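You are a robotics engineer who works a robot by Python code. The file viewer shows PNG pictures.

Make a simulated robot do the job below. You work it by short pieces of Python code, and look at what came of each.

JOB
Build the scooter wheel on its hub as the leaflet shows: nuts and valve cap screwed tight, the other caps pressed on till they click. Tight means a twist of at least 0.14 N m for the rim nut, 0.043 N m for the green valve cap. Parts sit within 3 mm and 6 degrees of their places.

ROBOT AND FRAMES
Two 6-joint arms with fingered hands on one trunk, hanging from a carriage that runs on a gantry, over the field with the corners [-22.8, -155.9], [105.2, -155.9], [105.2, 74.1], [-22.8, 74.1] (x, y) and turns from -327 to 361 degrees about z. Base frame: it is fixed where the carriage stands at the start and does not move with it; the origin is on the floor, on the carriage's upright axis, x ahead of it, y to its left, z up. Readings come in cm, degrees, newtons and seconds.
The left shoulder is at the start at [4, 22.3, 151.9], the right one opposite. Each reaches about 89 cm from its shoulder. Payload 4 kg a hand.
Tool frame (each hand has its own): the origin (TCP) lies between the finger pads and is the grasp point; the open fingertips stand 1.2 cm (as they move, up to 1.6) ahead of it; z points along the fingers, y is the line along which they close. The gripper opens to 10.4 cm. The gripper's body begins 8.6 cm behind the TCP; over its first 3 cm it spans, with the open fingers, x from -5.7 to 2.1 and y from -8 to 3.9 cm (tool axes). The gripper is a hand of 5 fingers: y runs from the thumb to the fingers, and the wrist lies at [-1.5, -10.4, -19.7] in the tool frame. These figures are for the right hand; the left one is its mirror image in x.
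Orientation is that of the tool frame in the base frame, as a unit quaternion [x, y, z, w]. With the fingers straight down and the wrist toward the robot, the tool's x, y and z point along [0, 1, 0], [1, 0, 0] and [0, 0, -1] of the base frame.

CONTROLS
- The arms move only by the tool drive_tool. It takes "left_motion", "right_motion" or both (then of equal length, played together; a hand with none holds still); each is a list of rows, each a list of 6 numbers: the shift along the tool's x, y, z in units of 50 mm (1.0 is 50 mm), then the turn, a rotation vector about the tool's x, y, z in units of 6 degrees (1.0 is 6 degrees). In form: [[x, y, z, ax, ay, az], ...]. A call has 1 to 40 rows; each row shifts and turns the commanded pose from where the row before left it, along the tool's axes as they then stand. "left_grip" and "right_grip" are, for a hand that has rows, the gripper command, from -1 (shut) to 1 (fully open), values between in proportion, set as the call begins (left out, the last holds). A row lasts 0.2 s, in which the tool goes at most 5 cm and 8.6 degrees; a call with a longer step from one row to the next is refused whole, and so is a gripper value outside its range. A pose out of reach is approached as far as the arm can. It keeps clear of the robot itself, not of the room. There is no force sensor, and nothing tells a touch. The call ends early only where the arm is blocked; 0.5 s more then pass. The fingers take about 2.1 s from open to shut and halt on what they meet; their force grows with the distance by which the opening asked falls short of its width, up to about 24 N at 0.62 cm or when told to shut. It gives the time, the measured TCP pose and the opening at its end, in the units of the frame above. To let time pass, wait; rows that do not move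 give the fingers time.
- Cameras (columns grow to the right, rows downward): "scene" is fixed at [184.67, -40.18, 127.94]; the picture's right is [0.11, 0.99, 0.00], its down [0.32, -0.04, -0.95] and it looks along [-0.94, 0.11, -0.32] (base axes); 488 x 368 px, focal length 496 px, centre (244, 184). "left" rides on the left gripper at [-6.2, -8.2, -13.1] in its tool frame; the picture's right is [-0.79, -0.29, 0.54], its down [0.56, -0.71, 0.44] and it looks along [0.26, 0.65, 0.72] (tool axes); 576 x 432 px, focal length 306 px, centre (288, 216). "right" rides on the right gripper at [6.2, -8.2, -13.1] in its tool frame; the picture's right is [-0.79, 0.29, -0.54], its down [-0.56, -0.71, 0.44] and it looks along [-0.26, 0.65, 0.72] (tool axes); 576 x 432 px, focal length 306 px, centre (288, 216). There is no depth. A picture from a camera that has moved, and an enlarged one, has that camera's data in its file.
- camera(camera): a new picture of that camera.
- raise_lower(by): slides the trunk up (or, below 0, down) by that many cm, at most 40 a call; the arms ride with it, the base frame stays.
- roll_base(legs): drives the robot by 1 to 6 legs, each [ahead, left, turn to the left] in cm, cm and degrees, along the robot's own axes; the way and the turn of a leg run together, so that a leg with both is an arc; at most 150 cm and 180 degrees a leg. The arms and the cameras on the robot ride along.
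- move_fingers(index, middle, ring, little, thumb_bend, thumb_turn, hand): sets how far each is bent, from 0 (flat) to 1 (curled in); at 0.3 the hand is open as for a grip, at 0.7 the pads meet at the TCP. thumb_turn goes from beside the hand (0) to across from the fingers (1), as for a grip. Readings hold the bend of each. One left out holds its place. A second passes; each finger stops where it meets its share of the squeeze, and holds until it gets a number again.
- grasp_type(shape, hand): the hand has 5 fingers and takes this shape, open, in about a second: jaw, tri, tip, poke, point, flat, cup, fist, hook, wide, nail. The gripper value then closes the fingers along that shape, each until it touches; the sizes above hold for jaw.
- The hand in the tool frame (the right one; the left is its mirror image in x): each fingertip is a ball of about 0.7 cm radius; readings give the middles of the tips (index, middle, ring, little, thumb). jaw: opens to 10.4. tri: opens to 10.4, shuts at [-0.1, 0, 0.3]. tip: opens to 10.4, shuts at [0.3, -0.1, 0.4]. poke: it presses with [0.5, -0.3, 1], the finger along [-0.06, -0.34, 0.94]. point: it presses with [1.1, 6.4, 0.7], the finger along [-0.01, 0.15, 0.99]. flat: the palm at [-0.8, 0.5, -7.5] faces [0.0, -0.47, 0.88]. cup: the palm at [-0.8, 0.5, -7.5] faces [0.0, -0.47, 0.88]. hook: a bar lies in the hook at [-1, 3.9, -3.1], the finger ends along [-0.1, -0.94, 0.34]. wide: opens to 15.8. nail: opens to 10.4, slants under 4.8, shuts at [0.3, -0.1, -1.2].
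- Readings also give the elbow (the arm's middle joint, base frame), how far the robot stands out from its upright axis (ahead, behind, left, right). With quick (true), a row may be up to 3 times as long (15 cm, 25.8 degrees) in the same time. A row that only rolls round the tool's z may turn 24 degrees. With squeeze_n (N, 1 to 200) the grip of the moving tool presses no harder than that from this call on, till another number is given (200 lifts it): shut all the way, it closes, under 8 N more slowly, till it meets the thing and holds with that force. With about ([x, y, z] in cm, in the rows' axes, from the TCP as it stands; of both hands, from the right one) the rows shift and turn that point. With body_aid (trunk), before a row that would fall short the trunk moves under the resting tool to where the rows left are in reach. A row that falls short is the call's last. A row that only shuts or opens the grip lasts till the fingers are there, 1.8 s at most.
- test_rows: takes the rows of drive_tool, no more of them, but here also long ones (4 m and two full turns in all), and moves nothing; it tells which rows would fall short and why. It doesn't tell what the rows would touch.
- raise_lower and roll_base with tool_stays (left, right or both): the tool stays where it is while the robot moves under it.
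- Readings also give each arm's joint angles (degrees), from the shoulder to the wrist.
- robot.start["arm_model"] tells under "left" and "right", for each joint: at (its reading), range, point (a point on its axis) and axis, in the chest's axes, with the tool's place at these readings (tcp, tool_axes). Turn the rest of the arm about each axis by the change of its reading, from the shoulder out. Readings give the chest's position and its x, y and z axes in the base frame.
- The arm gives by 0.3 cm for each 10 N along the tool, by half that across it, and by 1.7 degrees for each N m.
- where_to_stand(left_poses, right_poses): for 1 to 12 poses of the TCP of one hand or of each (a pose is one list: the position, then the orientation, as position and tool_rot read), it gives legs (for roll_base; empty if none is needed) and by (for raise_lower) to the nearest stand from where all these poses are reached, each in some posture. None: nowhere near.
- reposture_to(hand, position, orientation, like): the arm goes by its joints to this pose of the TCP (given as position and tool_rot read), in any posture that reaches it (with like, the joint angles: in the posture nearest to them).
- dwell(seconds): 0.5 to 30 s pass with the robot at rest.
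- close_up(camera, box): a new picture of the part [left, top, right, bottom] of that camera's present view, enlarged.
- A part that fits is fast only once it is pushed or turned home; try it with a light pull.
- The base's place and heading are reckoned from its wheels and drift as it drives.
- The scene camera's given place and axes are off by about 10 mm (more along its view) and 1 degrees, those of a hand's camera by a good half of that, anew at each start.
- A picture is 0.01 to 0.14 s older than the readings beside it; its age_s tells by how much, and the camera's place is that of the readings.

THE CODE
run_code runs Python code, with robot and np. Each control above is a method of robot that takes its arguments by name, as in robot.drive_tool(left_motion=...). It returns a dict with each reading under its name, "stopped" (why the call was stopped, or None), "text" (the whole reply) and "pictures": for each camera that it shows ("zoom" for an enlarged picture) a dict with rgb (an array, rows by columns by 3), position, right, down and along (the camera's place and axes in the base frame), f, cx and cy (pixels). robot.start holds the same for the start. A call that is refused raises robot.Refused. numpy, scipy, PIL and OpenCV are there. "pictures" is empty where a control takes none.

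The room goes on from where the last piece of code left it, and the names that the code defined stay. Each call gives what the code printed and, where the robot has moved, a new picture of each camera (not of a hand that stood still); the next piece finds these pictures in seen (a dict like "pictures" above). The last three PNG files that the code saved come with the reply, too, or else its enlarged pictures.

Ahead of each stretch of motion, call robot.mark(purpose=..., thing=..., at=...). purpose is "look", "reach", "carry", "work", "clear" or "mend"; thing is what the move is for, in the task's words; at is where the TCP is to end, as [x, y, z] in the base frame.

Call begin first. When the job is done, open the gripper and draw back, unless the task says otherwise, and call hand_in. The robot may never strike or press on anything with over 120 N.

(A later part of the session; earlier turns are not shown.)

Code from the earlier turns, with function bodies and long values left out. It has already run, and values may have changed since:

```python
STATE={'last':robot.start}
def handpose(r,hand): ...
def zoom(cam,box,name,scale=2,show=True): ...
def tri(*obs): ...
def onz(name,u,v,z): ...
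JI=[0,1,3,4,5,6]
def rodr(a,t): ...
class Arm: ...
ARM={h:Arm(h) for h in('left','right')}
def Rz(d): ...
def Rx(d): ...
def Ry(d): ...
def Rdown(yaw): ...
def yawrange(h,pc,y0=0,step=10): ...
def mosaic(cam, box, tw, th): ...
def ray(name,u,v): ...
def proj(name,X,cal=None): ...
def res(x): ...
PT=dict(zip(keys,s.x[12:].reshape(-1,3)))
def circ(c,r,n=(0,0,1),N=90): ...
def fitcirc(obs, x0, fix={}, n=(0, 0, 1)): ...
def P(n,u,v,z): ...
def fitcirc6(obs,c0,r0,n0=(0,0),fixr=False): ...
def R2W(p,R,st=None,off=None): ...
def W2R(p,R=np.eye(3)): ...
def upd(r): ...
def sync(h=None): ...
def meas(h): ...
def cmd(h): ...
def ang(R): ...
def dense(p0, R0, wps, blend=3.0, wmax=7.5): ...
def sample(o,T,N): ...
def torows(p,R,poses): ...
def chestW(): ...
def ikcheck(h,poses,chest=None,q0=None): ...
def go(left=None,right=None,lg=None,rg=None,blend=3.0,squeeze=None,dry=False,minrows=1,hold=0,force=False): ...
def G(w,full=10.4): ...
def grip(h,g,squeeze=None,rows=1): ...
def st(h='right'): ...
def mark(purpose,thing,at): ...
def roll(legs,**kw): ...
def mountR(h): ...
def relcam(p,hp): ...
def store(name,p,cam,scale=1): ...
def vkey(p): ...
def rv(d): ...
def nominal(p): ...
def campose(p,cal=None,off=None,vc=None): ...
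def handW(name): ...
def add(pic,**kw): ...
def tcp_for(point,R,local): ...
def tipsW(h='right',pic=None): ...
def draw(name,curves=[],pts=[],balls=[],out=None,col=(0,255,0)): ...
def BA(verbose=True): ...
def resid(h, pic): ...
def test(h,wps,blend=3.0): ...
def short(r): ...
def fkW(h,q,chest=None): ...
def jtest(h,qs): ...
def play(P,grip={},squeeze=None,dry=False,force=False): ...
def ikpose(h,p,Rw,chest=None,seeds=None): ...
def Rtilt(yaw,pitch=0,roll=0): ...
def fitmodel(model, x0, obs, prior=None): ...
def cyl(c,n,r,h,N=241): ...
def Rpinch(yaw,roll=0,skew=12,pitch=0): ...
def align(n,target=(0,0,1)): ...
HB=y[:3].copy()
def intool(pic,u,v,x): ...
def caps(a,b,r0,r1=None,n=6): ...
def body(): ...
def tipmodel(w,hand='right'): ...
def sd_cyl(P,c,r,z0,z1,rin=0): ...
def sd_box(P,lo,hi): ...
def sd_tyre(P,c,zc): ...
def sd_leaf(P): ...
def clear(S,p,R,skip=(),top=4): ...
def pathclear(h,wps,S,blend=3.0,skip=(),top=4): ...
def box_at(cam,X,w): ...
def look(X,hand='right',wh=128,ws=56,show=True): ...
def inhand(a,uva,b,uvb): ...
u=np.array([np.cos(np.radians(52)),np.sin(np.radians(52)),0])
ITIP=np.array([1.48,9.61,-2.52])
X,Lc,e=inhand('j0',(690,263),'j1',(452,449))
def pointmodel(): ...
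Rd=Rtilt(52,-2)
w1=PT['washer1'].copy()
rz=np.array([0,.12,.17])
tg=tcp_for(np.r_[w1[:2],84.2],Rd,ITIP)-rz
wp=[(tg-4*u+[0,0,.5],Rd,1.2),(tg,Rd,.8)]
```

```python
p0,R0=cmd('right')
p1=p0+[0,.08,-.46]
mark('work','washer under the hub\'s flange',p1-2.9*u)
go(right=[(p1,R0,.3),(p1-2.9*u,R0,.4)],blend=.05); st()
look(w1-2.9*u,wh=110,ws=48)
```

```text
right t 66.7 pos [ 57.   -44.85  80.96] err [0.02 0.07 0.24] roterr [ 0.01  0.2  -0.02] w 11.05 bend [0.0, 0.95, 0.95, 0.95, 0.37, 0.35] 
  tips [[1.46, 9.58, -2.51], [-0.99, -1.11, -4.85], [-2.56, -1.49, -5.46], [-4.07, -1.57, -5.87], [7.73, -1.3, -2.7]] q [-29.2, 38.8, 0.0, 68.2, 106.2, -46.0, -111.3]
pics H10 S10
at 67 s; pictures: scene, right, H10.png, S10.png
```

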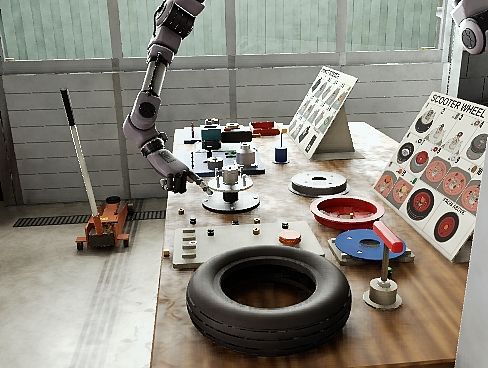

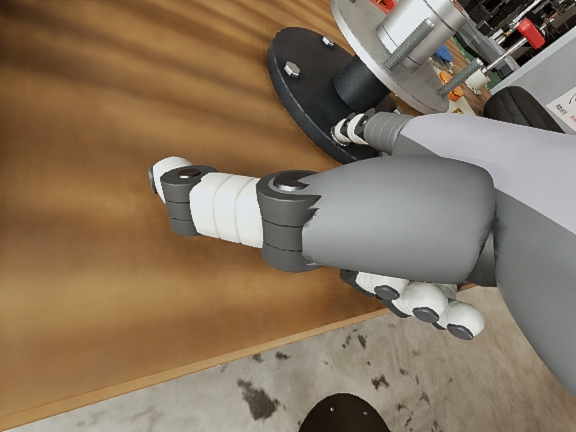

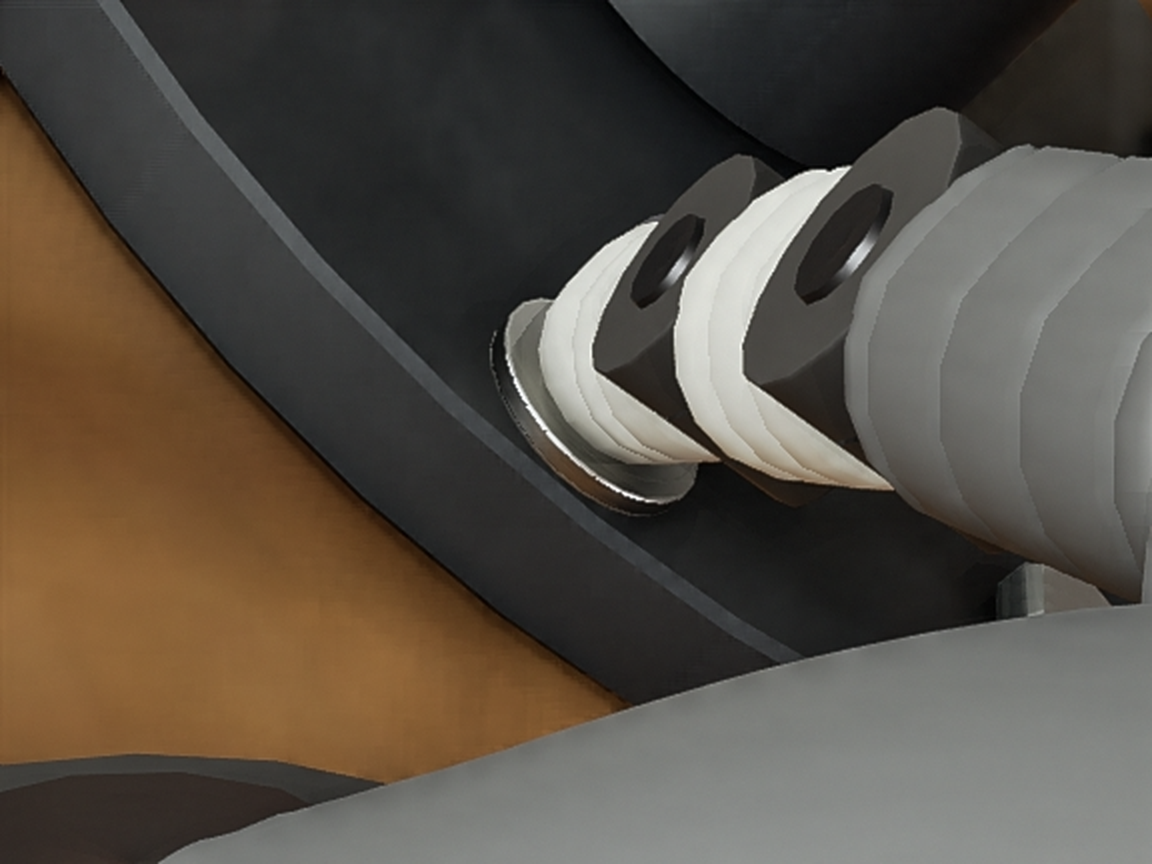

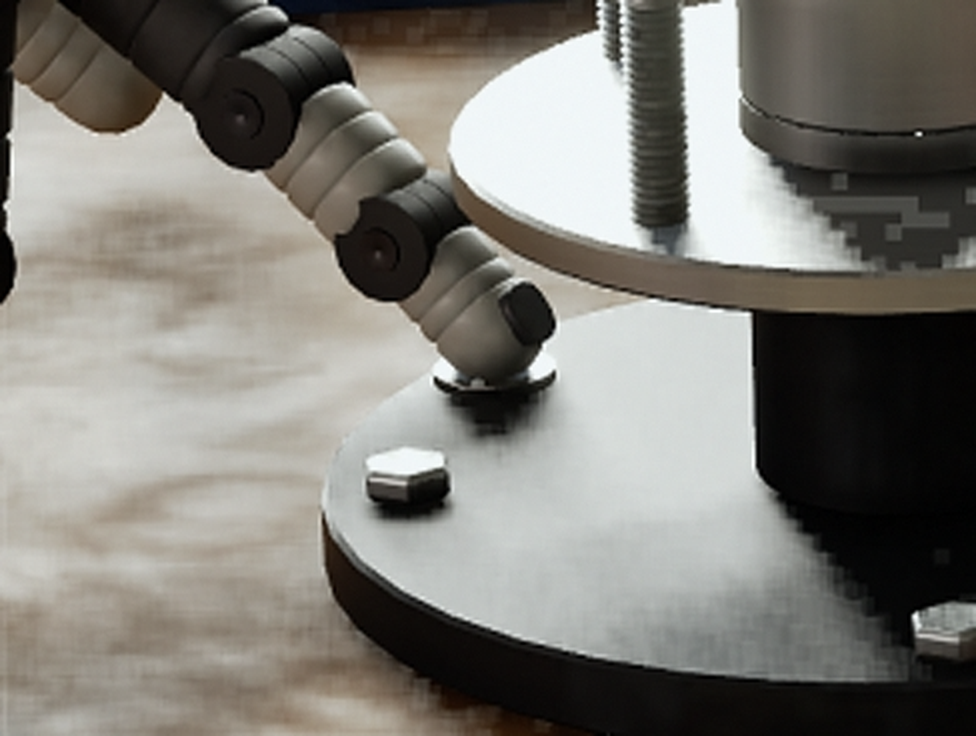

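```python
p0,R0=cmd('right')
go(right=[(p0+[0,0,1.0]-.5*u,R0,.7)])
a,b=look(w1-2.9*u,wh=110,ws=48)
```

```text
pics H11 S11
at 67 s; pictures: scene, right, H11.png, S11.png
```

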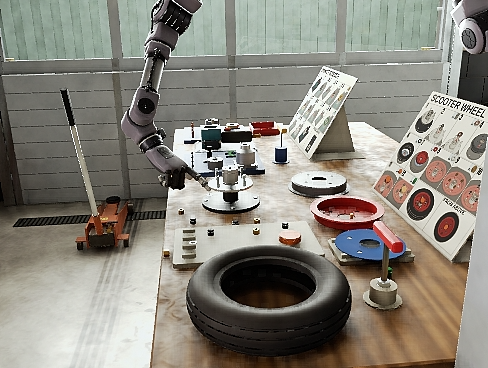

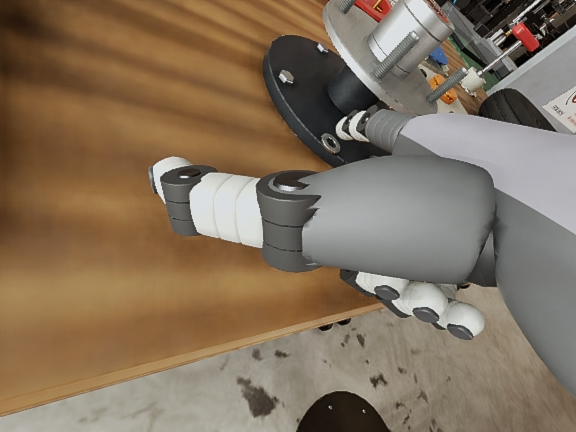

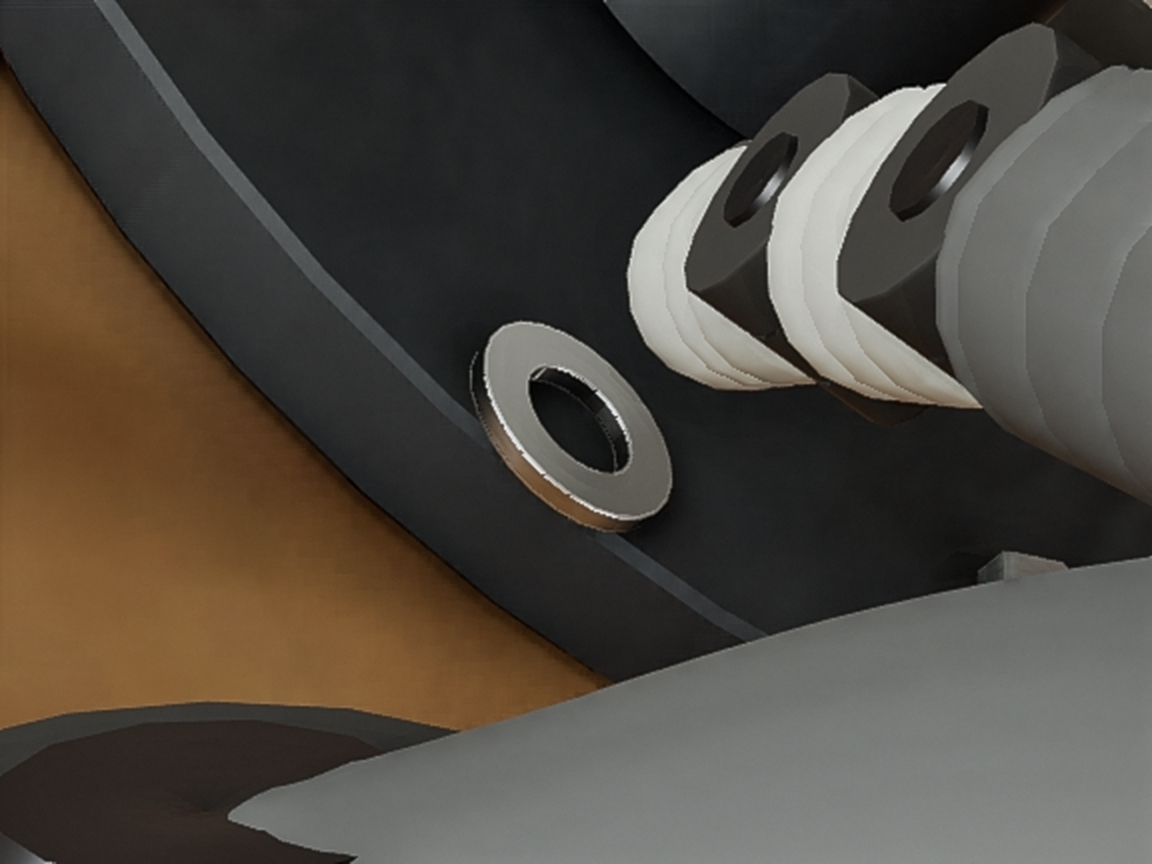

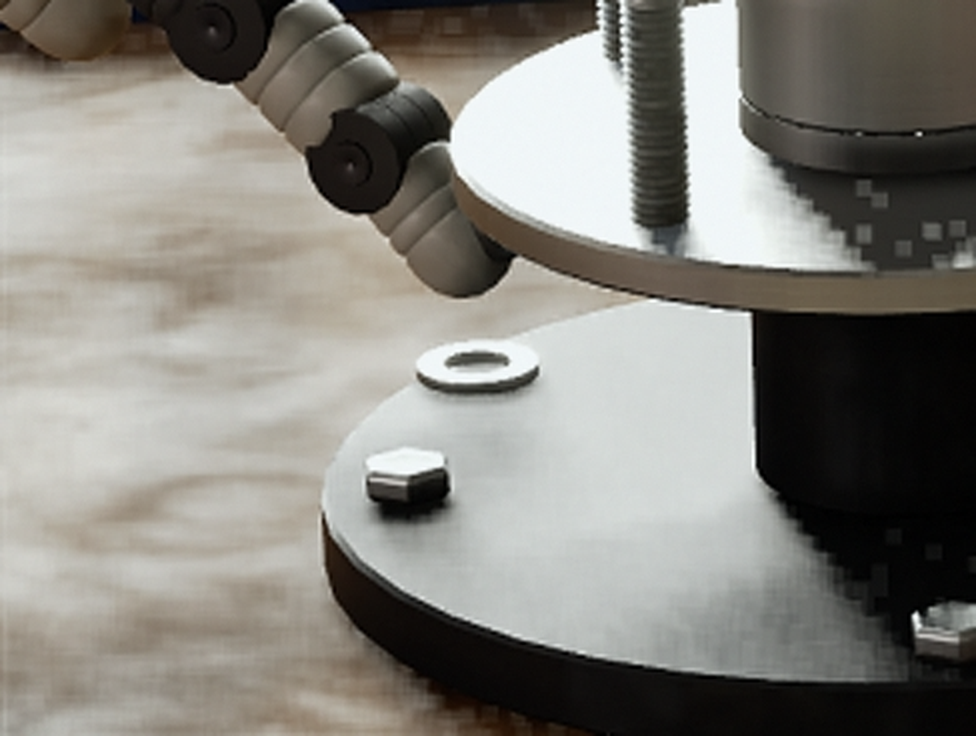

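```python
W1,e=tri(('H11',580,420),('S11',477,361)); print(W1,e,np.linalg.norm((W1-HB)[:2]),np.degrees(np.arctan2(*(W1-HB)[1::-1])))
print(onz('H11',580,420,83.19),onz('S11',477,361,83.19))
R=Rpinch(-38,0,14); p0,R0=cmd('right')
tg=tcp_for(W1+[0,0,9.5]-1.5*u,R,[.3,-.1,-.4])
mark('reach','washer on the hub\'s foot',tcp_for(W1,R,[.3,-.1,-.4]))
wp=[(p0+[0,0,5]-4.5*u,R0,2.5),(np.array([56,-41,92]),Rdown(10),4),(tg,R,4)]
print(pathclear('right',wp,pointmodel(),blend=[3,4],top=5))
S=tipmodel(10.4); print(clear(S,tg,R))
go(right=wp,blend=[3,4],dry=True)
```

```text
[ 61.43 -36.6   83.28] [0.04, 0.04] 6.815401700170501 -128.89480351948868
[ 61.58 -36.45  83.19] [ 61.26 -36.62  83.19]
[(0.81, 'index', 'foot'), (1.46, 'thumb', 'table'), (1.81, 'index', 'table'), (1.86, 'curl', 'table'), (2.21, 'index', 'flange')]
[(4.92, 'thumb', 'flange'), (5.07, 'thumb', 'studs'), (5.9, 'curl', 'studs'), (6.17, 'index', 'flange')]
right 18 {'err': np.float64(1.24), 'jump': np.float64(22.5), 'margin': array([ 6., 44., 26.,  0., 56., 52.]), 'q': array([-47.,  35., 118., 164.,  59., -92.])}
at 67 s; pictures: scene
```

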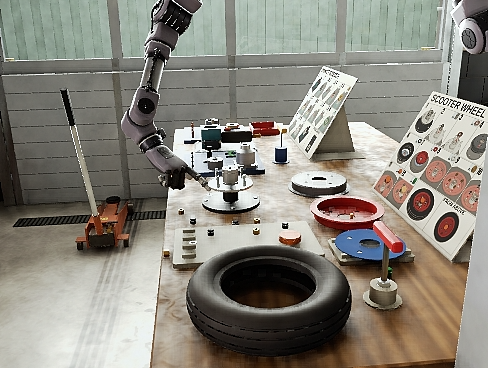

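```python
def qnow(h): return np.array(STATE['last'][h+'_joint angles'])[JI]
def jointwps(h,A,B,n=4,v=4.5,qa=None,qb=None):
    c,C=chestW(); a=ARM[h]
    qa,e1=a.ik(C.T@(A[0]-c),C.T@A[1],qnow(h) if qa is None else qa,80)
    if qb is None: e2,qb=ikpose(h,*B)
    qb,e2=a.ik(C.T@(B[0]-c),C.T@B[1],qb,80)
    print('q',qa.round(0),qb.round(0),round(e1,2),round(e2,2))
    return [(*fkW(h,qa+(qb-qa)*t),v) for t in np.linspace(0,1,n+1)[1:-1]]+[(*B,v)]
A=(p0+[0,0,6]-4*u,R0)
wp=[(*A,2.5)]+jointwps('right',A,(tg,R))
print([w[0] for w in wp])
print(pathclear('right',wp,pointmodel(),blend=3,top=5))
go(right=wp,dry=True)
```

```text
q [ -45.   54.   80.  126.  -40. -115.] [-47.   9. 107. -36. -46.  83.] 0.0 0.0
[array([ 54.21, -48.47,  87.72]), array([ 47.52, -44.07,  84.29]), array([ 47.13, -41.44,  83.35]), array([ 52.21, -39.52,  85.43]), array([ 60.33, -38.04,  92.38])]
[(-1.36, 'index', 'table'), (0.57, 'thumb', 'other'), (0.72, 'thumb', 'post'), (0.84, 'index', 'foot'), (1.49, 'thumb', 'table')]
right 20 {'err': 0, 'jump': np.float64(15.5), 'margin': array([18., 19., 37., 44., 69., 61.]), 'q': array([-47.,   9., 107., -36., -46.,  83.])}
at 67 s; pictures: scene
```

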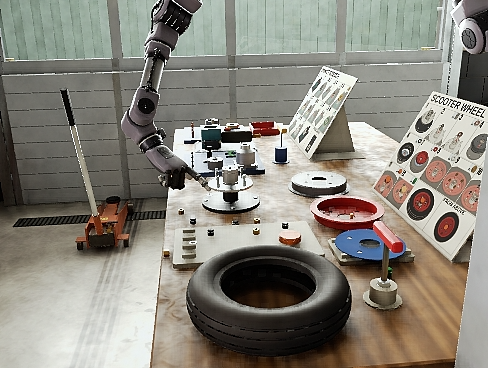

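```python
def qpath(h,wps,blend=3,N=30):
    o,T=dense(*cmd(h),wps,blend); c,C=chestW(); q=qnow(h); Q=[];w=0
    for p,Rr in sample(o,T,N):
        q,e=ARM[h].ik(C.T@(p-c),C.T@Rr,q,30); Q.append(q); w=max(w,e)
    return np.array(Q),round(w,2),int(np.ceil(T[-1]))
for mid,pit in[((58,-43,94),15),((58,-43,94),25),((60,-42,96),15)]:
    wp=[(p0+[0,0,5]-3.5*u,Rtilt(50,5),2.5),(np.array(mid,float),Rtilt(10,pit),4),(tg,R,4)]
    Q,e,n=qpath('right',wp,[3,4]); print(mid,pit,e,n,Q[:,4].max().round(),Q[-1].round(),pathclear('right',wp,pointmodel(),blend=[3,4],top=3))
```

```text
(58, -43, 94) 15 0 18 -20.0 [-47.   9. 107. -36. -46.  83.] [(0.79, 'index', 'foot'), (1.48, 'thumb', 'table'), (1.79, 'index', 'table')]
(58, -43, 94) 25 0 19 -26.0 [-47.   9. 107. -36. -46.  82.] [(0.79, 'index', 'foot'), (1.49, 'thumb', 'table'), (1.79, 'index', 'table')]
(60, -42, 96) 15 0 18 -21.0 [-47.   9. 107. -36. -46.  83.] [(0.79, 'index', 'foot'), (1.48, 'thumb', 'table'), (1.79, 'index', 'table')]
at 67 s; pictures: none, as the robot has not moved
```

```python
wp=[(p0+[0,0,5]-3.5*u,Rtilt(50,5),2.5),(np.array([58,-43,94.]),Rtilt(10,18),4),(tg,R,4)]
go(right=wp,blend=[3,4])
upd(robot.grasp_type(shape='nail',hand='right')); st()
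```

```text
right t 72.5 pos [ 60.34 -37.83  92.43] err [0.01 0.21 0.05] roterr [-0.04  0.11 -0.18] w 9.87 bend [0.31, 0.93, 0.95, 0.95, 0.3, 0.96] 
  tips [[1.11, 5.8, 0.23], [-1.0, -0.38, -4.81], [-2.59, -0.84, -5.58], [-4.17, -1.05, -6.12], [0.24, -5.94, 0.17]] q [-46.5, 8.6, 0.0, 107.3, -36.2, -46.5, 81.8]
at 72 s; pictures: scene, right
```

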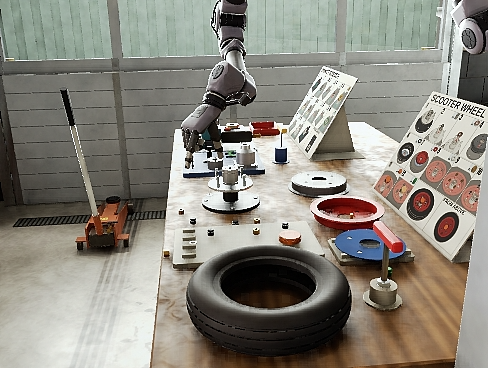

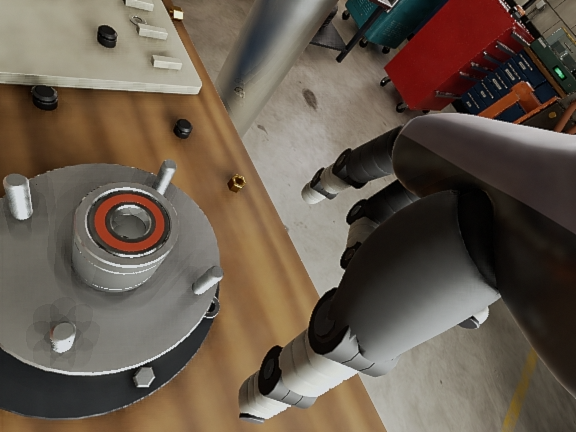

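```python
tg=tcp_for(W1+[0,0,2.2]-.3*u,R,[.3,-.1,-.4])-[0,.12,.1]
wp=[(tg,R,1.2)]
print(pathclear('right',wp,tipmodel(3.5),top=5))
go(right=wp,rg=G(2.6),minrows=9); st()
a,b=look(W1+[0,0,1],wh=160,ws=64)
draw(a,balls=tipsW(pic=a)[[0,4]],curves=[circ(W1,.8)]);draw(b,balls=tipsW(pic=a)[[0,4]])
```

```text
[(0.68, 'thumb', 'foot'), (0.78, 'index', 'foot'), (0.95, 'thumb', 'flange'), (1.54, 'thumb', 'studs'), (1.68, 'thumb', 'table')]
right t 74.7 pos [ 60.99 -37.08  84.99] err [-0.08  0.13  0.01] roterr [-0.04  0.11 -0.18] w 2.66 bend [0.71, 0.93, 0.95, 0.96, 0.5, 1.0] 
  tips [[0.85, 1.91, -1.21], [-1.0, -0.41, -4.74], [-2.65, -0.7, -5.48], [-4.24, -1.03, -6.24], [0.08, -2.17, -1.34]] q [-38.3, 6.0, 0.0, 88.3, -45.5, -37.3, 91.0]
pics H12 S12
at 75 s; pictures: scene, right, H12.png, S12.png
```

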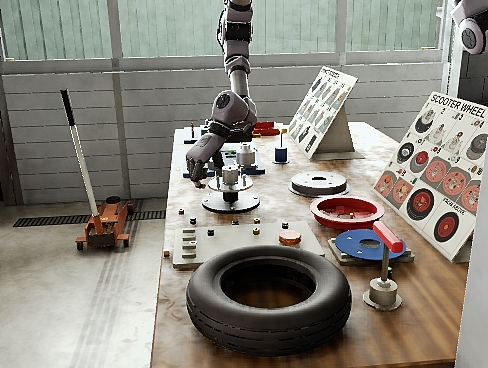

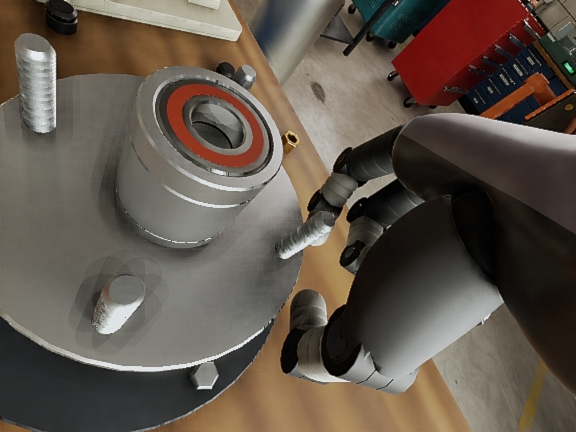

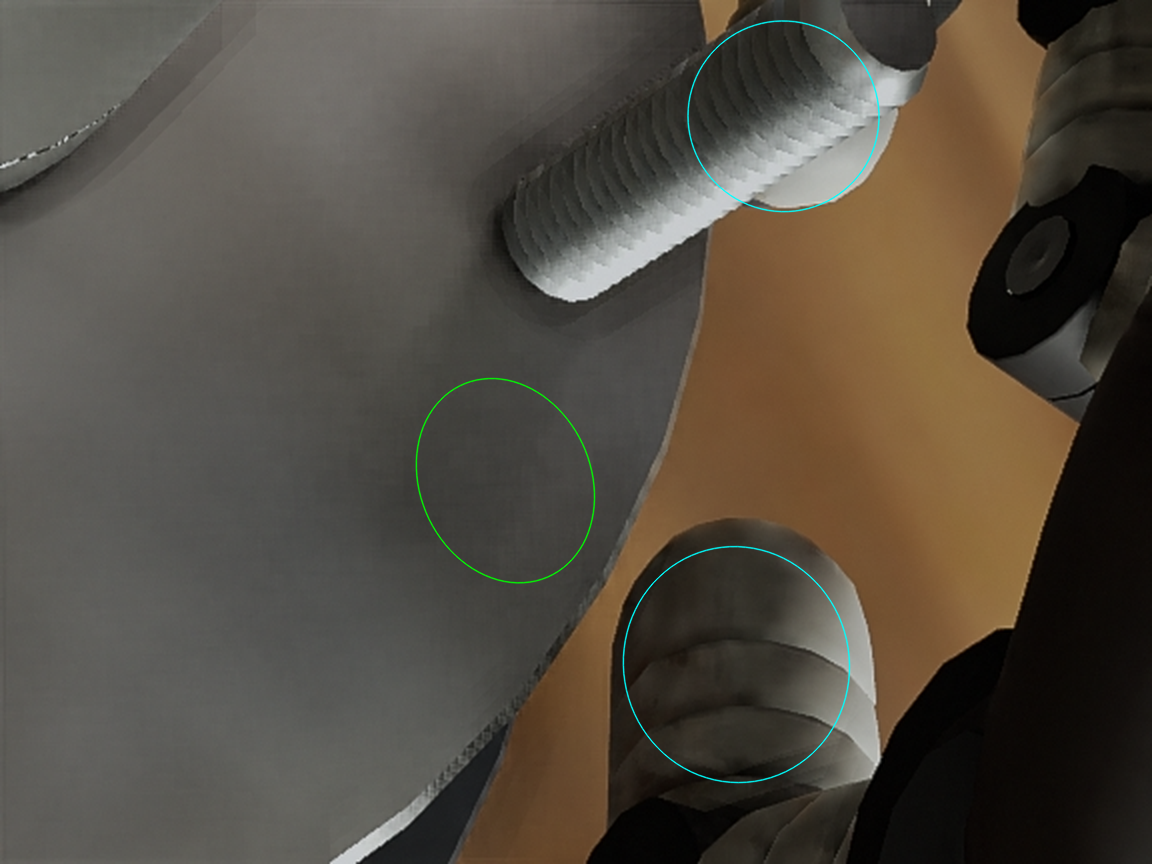

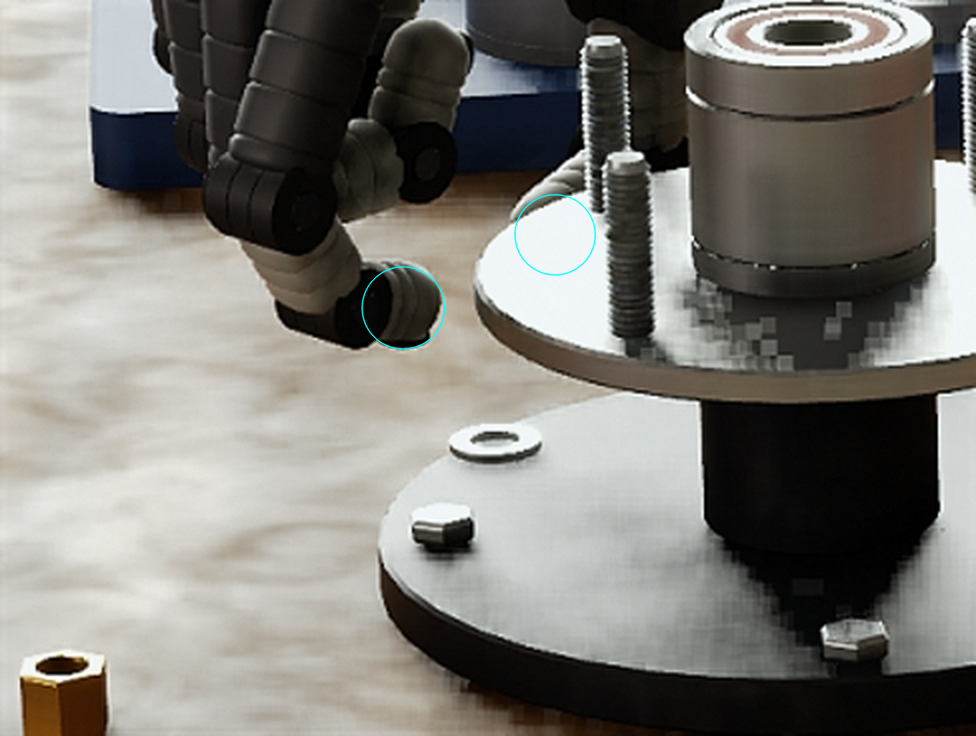

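```python
zoom('right',[0,10,400,310],'k1'); zoom('right',[140,280,340,430],'k2')
print(onz('S9',495,385,83.19),PT['washer1'],onz('S11',477,361,83.19),onz('S12',495,440,83.19))
print([proj('k1',PT[k]).round() for k in('studA','studB','studC','studD','nut1','cap3','cap2')])
```

```text
[ 63.34 -34.13  83.19] [ 63.45 -34.19  83.19] [ 61.26 -36.62  83.19] [ 61.31 -36.63  83.19]
[array([100.,  90.]), array([368., 800.]), array([947., 597.]), array([718., 171.]), array([839., 361.]), array([655., 161.]), array([174., -16.])]
at 75 s; pictures: k1.png, k2.png
```

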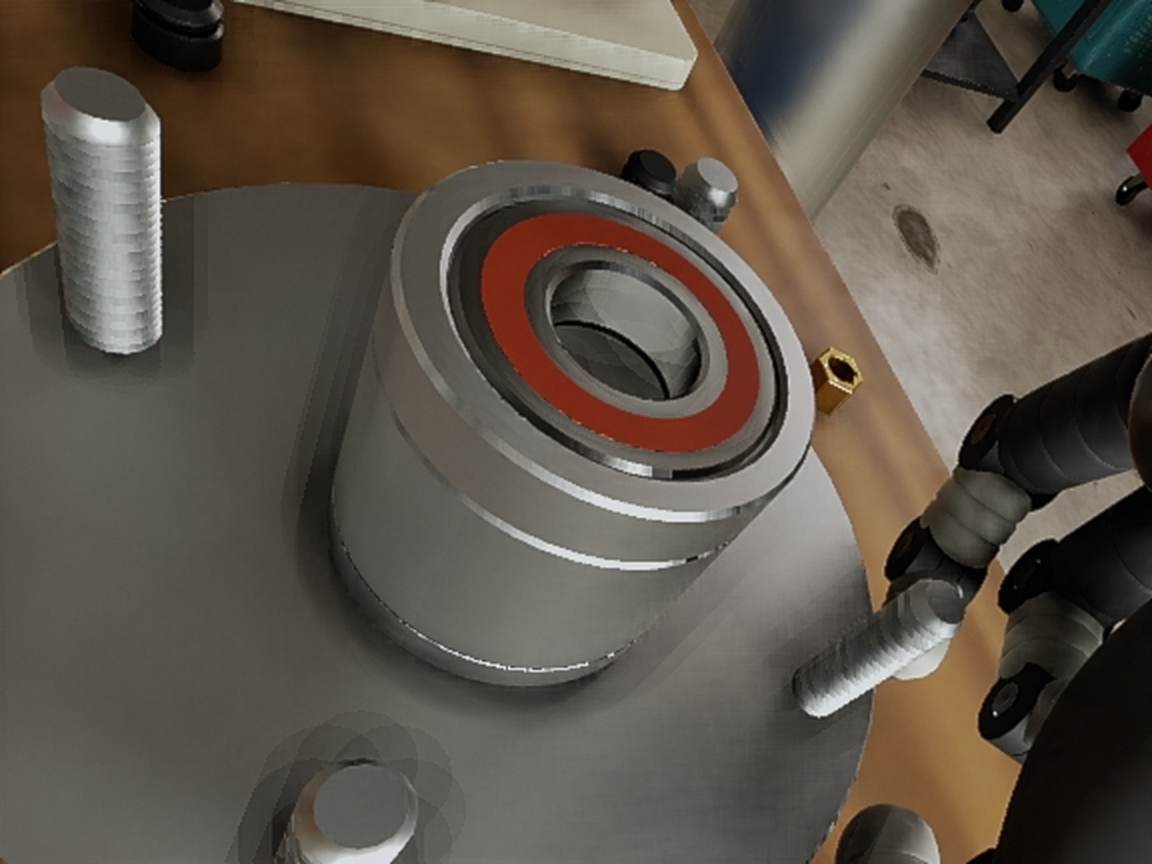

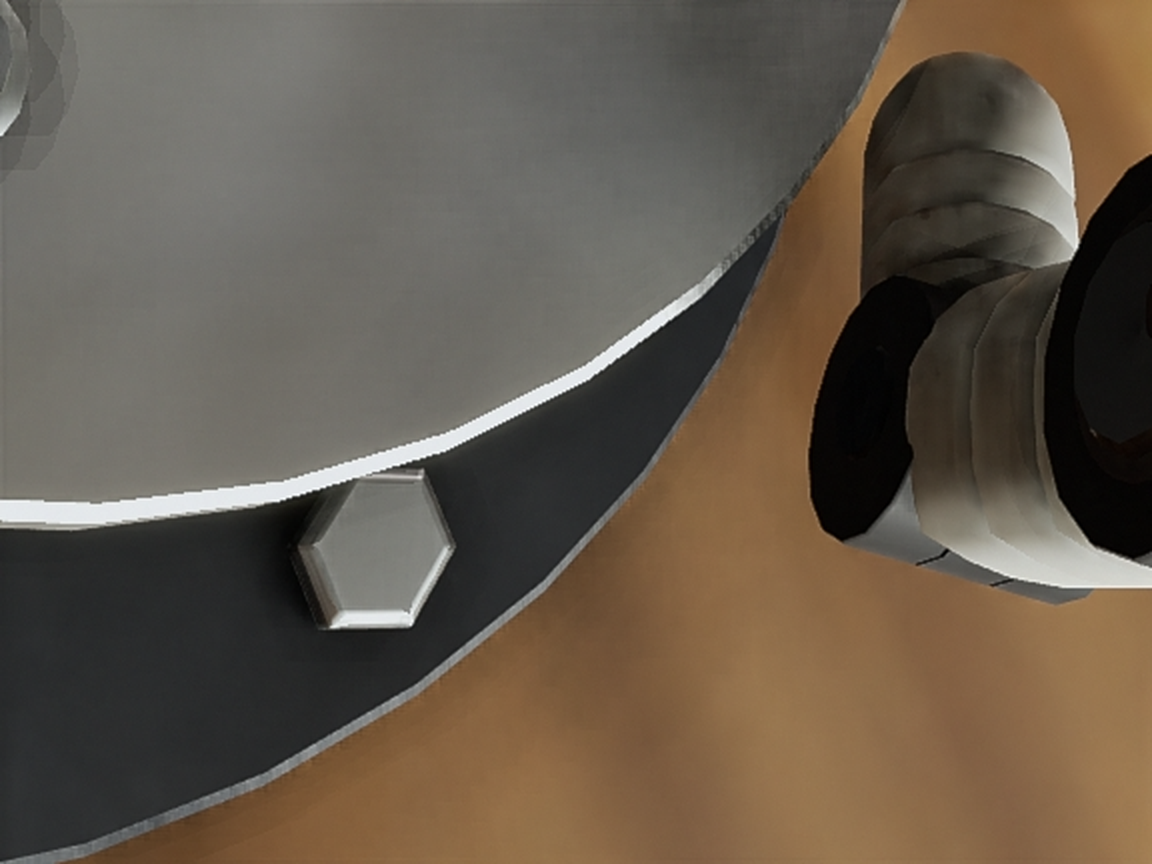

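```python
add('k1',studA=(100,93),studB=(361,806),studD=(715,175),studC=(944,601),nut1=(841,368),cap3=(653,165))
add('k2',bolt3=(378,545))
BA(); rz=resid('right','k1'); print(rz)
W1=np.array([61.42,-36.64,83.19])
NC=np.array([.40,-.12,-.47])
tg=tcp_for(np.r_[W1[:2],83.03-.15],R,NC)-rz
print(tg-cmd('right')[0])
go(right=[(tg+[0,0,.7],R,.8),(tg,R,.35)],blend=.3); st()
a,b=look(W1,wh=160,ws=48)
```

```text
tip b2 [-0.05, -2.72, 0.27] [ 0.11 -0.03]
rms 0.6282694639688502
scene [ 0.13  0.07 -0.63 -0.28 -0.51  0.86] +- [0.34 0.16 0.26 0.08 0.13 0.09]
right [-0.62  0.16  0.25  0.01 -0.15  0.04] +- [0.04 0.04 0.05 0.09 0.08 0.09]
left [-0.  0.  0.  0.  0.  0.] +- [0.35 0.35 0.35 0.35 0.35 0.35]
stand 1 [ 0.08  0.17 -0.   -0.07] +- [0.12 0.11 0.02 0.11]
('right', 14.6) [ 0.   -0.02 -0.01  0.06  0.02 -0.03]
('right', 21.8) [ 0.03  0.03 -0.    0.02 -0.03  0.03]
('right', 31.8) [-0.01  0.01  0.01  0.04 -0.01  0.06]
('right', 74.7) [ 0.01 -0.01  0.02 -0.09 -0.03  0.1 ]
[-0.04  0.04  0.08]
[ 0.11  0.2  -2.64]
right t 76.2 pos [ 61.34 -36.85  82.44] err [0.13 0.18 0.1 ] roterr [ 0.07  0.15 -0.  ] w 2.69 bend [0.71, 0.93, 0.95, 0.96, 0.5, 1.0] 
  tips [[0.85, 1.91, -1.21], [-1.0, -0.41, -4.74], [-2.65, -0.7, -5.48], [-4.24, -1.03, -6.24], [0.08, -2.17, -1.34]] q [-35.4, 5.6, 0.0, 80.9, -50.3, -34.1, 96.4]
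pics H13 S13
at 76 s; pictures: scene, right, H13.png, S13.png
```

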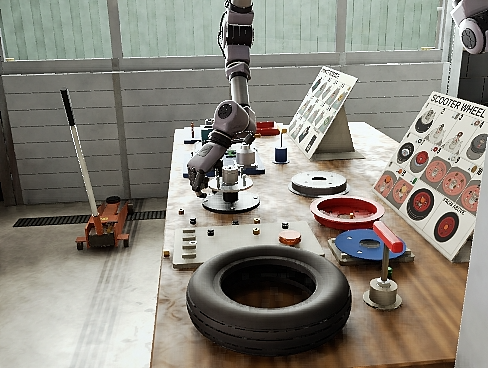

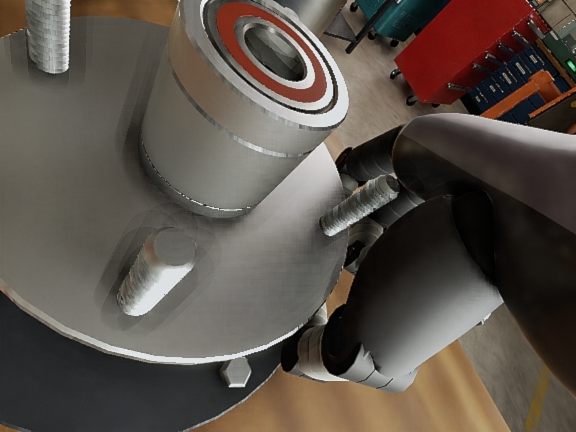

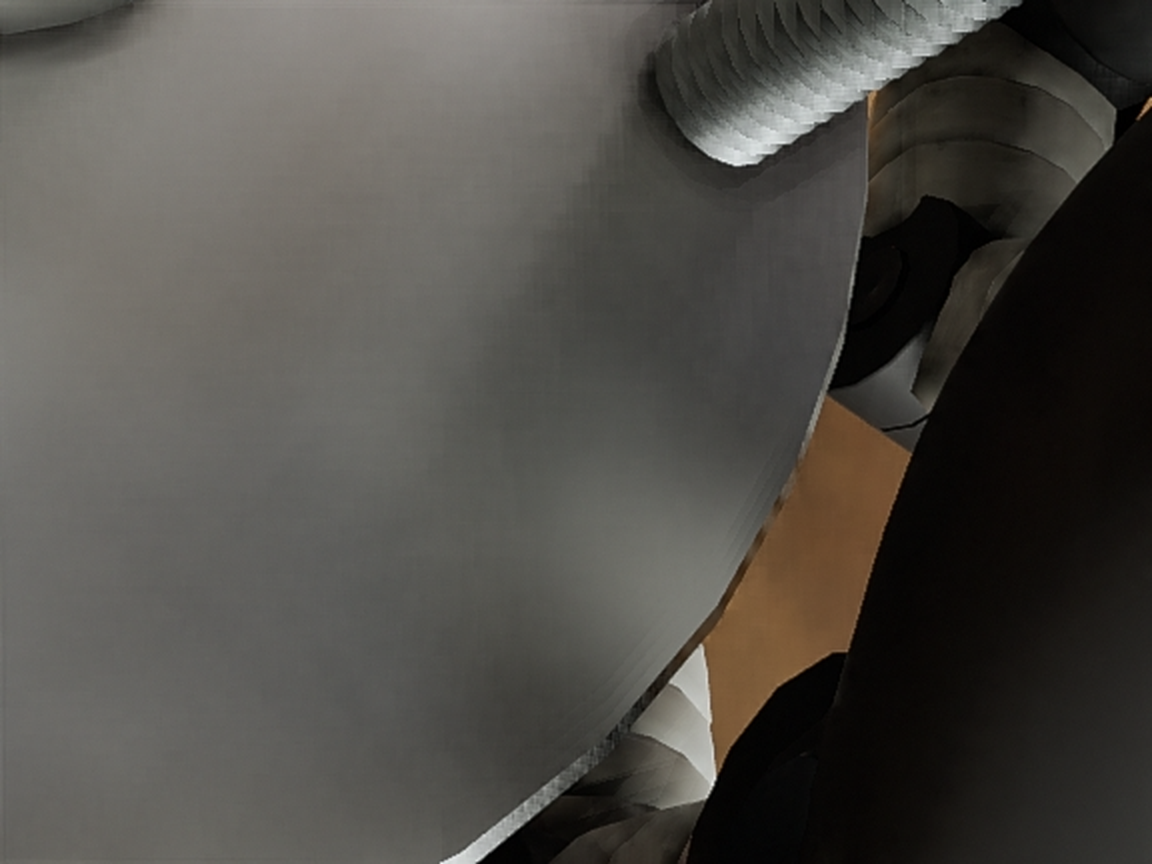

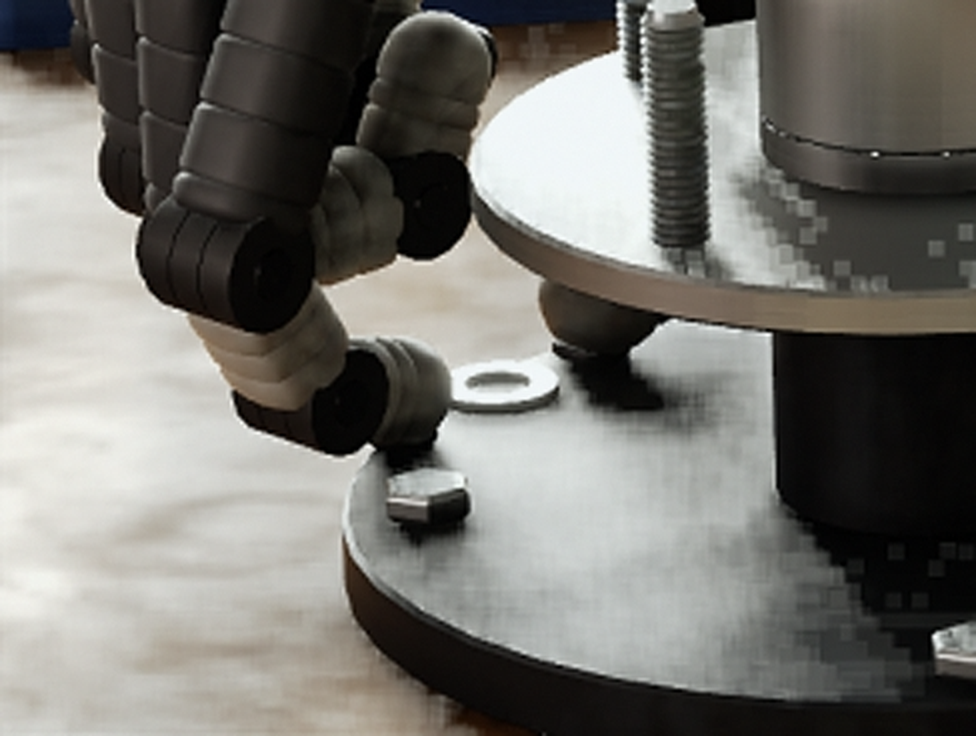

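```python
grip('right',-1,squeeze=5); st()
zoom('scene',box_at('scene',W1,48),'x1')
```

```text
right t 76.9 pos [ 61.32 -36.86  82.45] err [0.11 0.17 0.11] roterr [ 0.07  0.15 -0.  ] w 1.78 bend [0.73, 0.93, 0.95, 0.96, 0.5, 1.0] 
  tips [[0.74, 1.23, -1.22], [-1.0, -0.41, -4.74], [-2.65, -0.7, -5.48], [-4.24, -1.03, -6.24], [0.05, -1.55, -1.32]] q [-35.4, 5.6, 0.0, 80.9, -50.2, -34.1, 96.4]
at 77 s; pictures: scene, right, x1.png
```

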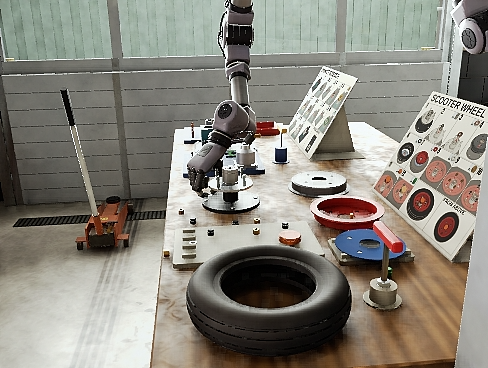

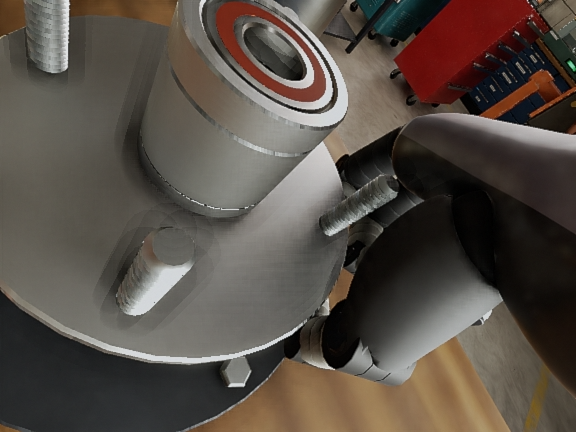

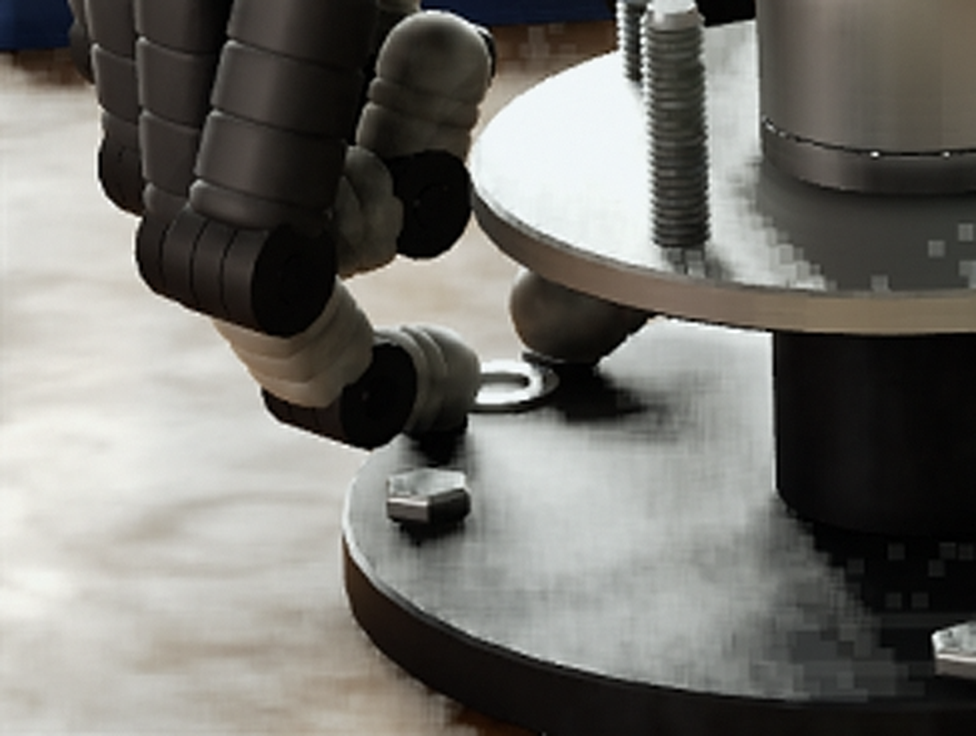

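```python
p0,R0=cmd('right')
mark('carry','washer to the tray',[90.4,-32.3,82.7])
play({'right':[(p0,R0),(p0+[0,0,.3],R0),(p0+[0,0,1.0],R0),(p0+[0,0,1.8]-.2*u,R0),(p0+[0,0,2.6]-.6*u,R0),(p0+[0,0,3.2]-1.0*u,R0)]}); st()
a,b=look(meas('right')[0]+[0,0,.6],wh=128,ws=48)
```

```text
right t 78.6 pos [ 60.57 -37.5   85.63] err [-0.03  0.31  0.09] roterr [ 0.07  0.15 -0.  ] w 0.82 bend [0.74, 0.99, 1.0, 1.0, 0.5, 1.0] 
  tips [[0.6, 1.01, -1.11], [-0.99, -0.27, -5.63], [-2.65, -0.61, -6.41], [-4.21, -0.84, -6.94], [0.09, -1.43, -1.28]] q [-39.6, 6.8, 0.0, 89.9, -44.5, -37.6, 90.8]
pics H14 S14
at 79 s; pictures: scene, right, H14.png, S14.png
```

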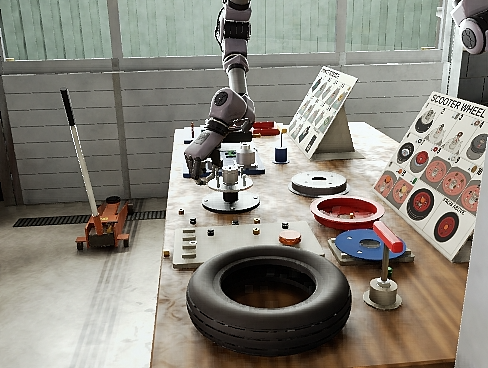

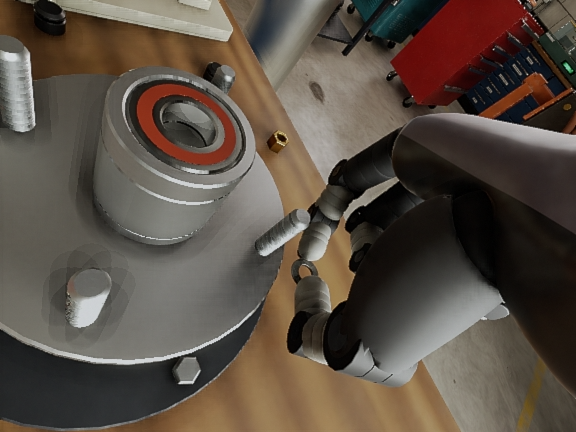

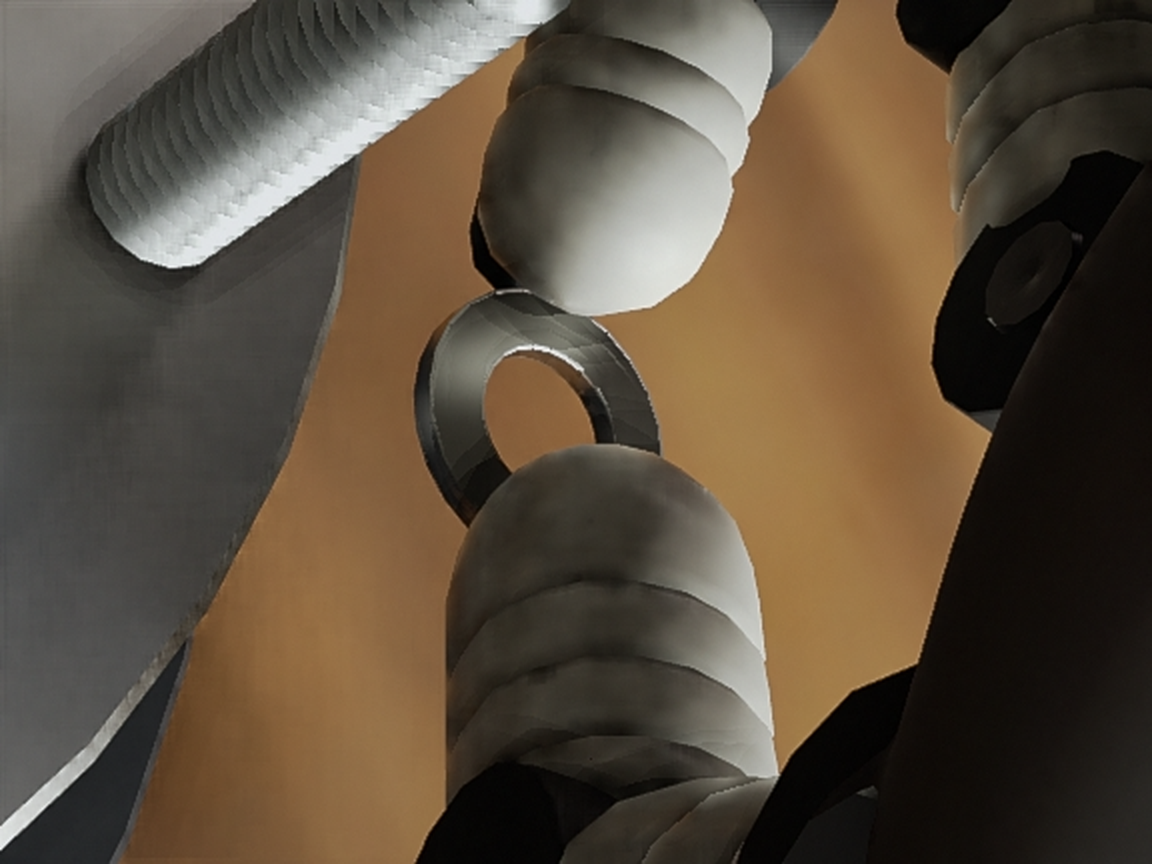

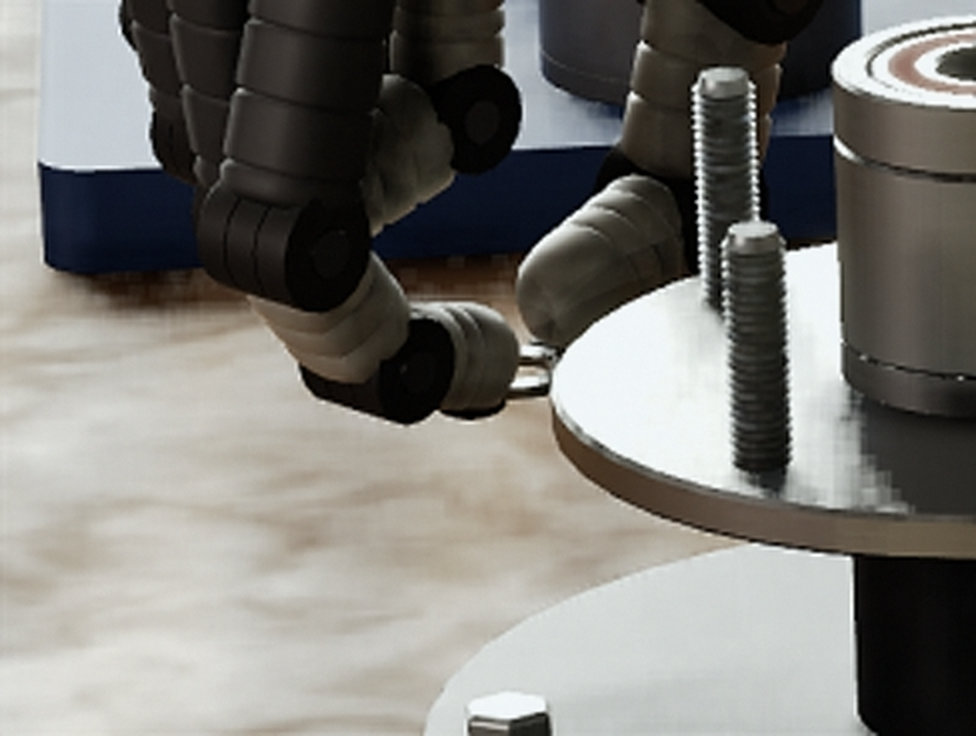

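```python
def nailmodel(w,hand='right'):
    h=(w+1.45)/2; d=h-2.03; S=body()
    pip=(1.0,4.55+.5*d,-3.55);dip=(.92,3.3+.95*d,-1.4);tip=(.8,h-.12,-1.2)
    S['index']=caps((1.0,3.2,-8.1),pip,.85)+caps(pip,dip,.8,.75,3)+caps(dip,tip,.72,.72,3)
    tm=(0,-4.9-.4*d,-5.2);ti=(0,-4.0-.95*d,-1.9);tt=(.05,-h-.14,-1.3)
    S['thumb']=caps((.4,-2.8,-8.5),tm,1.9,1.2)+caps(tm,ti,1.05,.95,4)+caps(ti,tt,.85,.82,3)
    S['curl']=list(tipmodel(3)['curl'])
    return {k:np.array(v) for k,v in S.items()}
c,d=ray('H14',546,412); p,H=handW('H14'); c=H.T@(c-p); d=H.T@d; print('washer in hand',c+d*(-.62-c[2])/d[2])
p0,R0=cmd('right'); R=Rpinch(0,0,12)
tg=tcp_for([89.5,-32.6,83.16+.08],R,NC)-[0,.12,.1]
wp=[(p0+[-.6,-1.5,4.5],R0,2),(np.array([70,-43,93.]),Rpinch(-25,0,14),4),(tg+[-3,-2,5],R,4),(tg+[0,0,1],R,2),(tg,R,.5)]
bl=[2.5,5,3,.6]
print(pathclear('right',wp,nailmodel(1),blend=bl,top=6)); Q,e,n=qpath('right',wp,bl); print(Q[:,4].max(),e,n)
go(right=wp,blend=bl); st()
a,b=look(meas('right')[0]+[0,0,.6],wh=128,ws=48)
```

```text
washer in hand [ 0.33 -0.03 -0.62]
[(-0.05, 'index', 'tray'), (-0.05, 'thumb', 'tray'), (0.95, 'index', 'table'), (0.95, 'thumb', 'table'), (1.57, 'thumb', 'flange'), (1.59, 'index', 'flange')]
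-27.141861310826716 0 15
right t 82.1 pos [ 89.56 -33.01  82.77] err [0.03 0.13 0.1 ] roterr [0.27 0.22 0.16] w 0.71 bend [0.74, 1.0, 1.0, 1.0, 0.5, 1.0] 
  tips [[0.66, 0.79, -1.15], [-1.0, -0.29, -5.69], [-2.77, -0.52, -6.37], [-4.27, -0.8, -6.86], [0.0, -1.49, -1.17]] q [3.5, 4.9, 0.0, 59.8, -6.4, -27.5, 18.2]
pics H15 S15
at 82 s; pictures: scene, right, H15.png, S15.png
```

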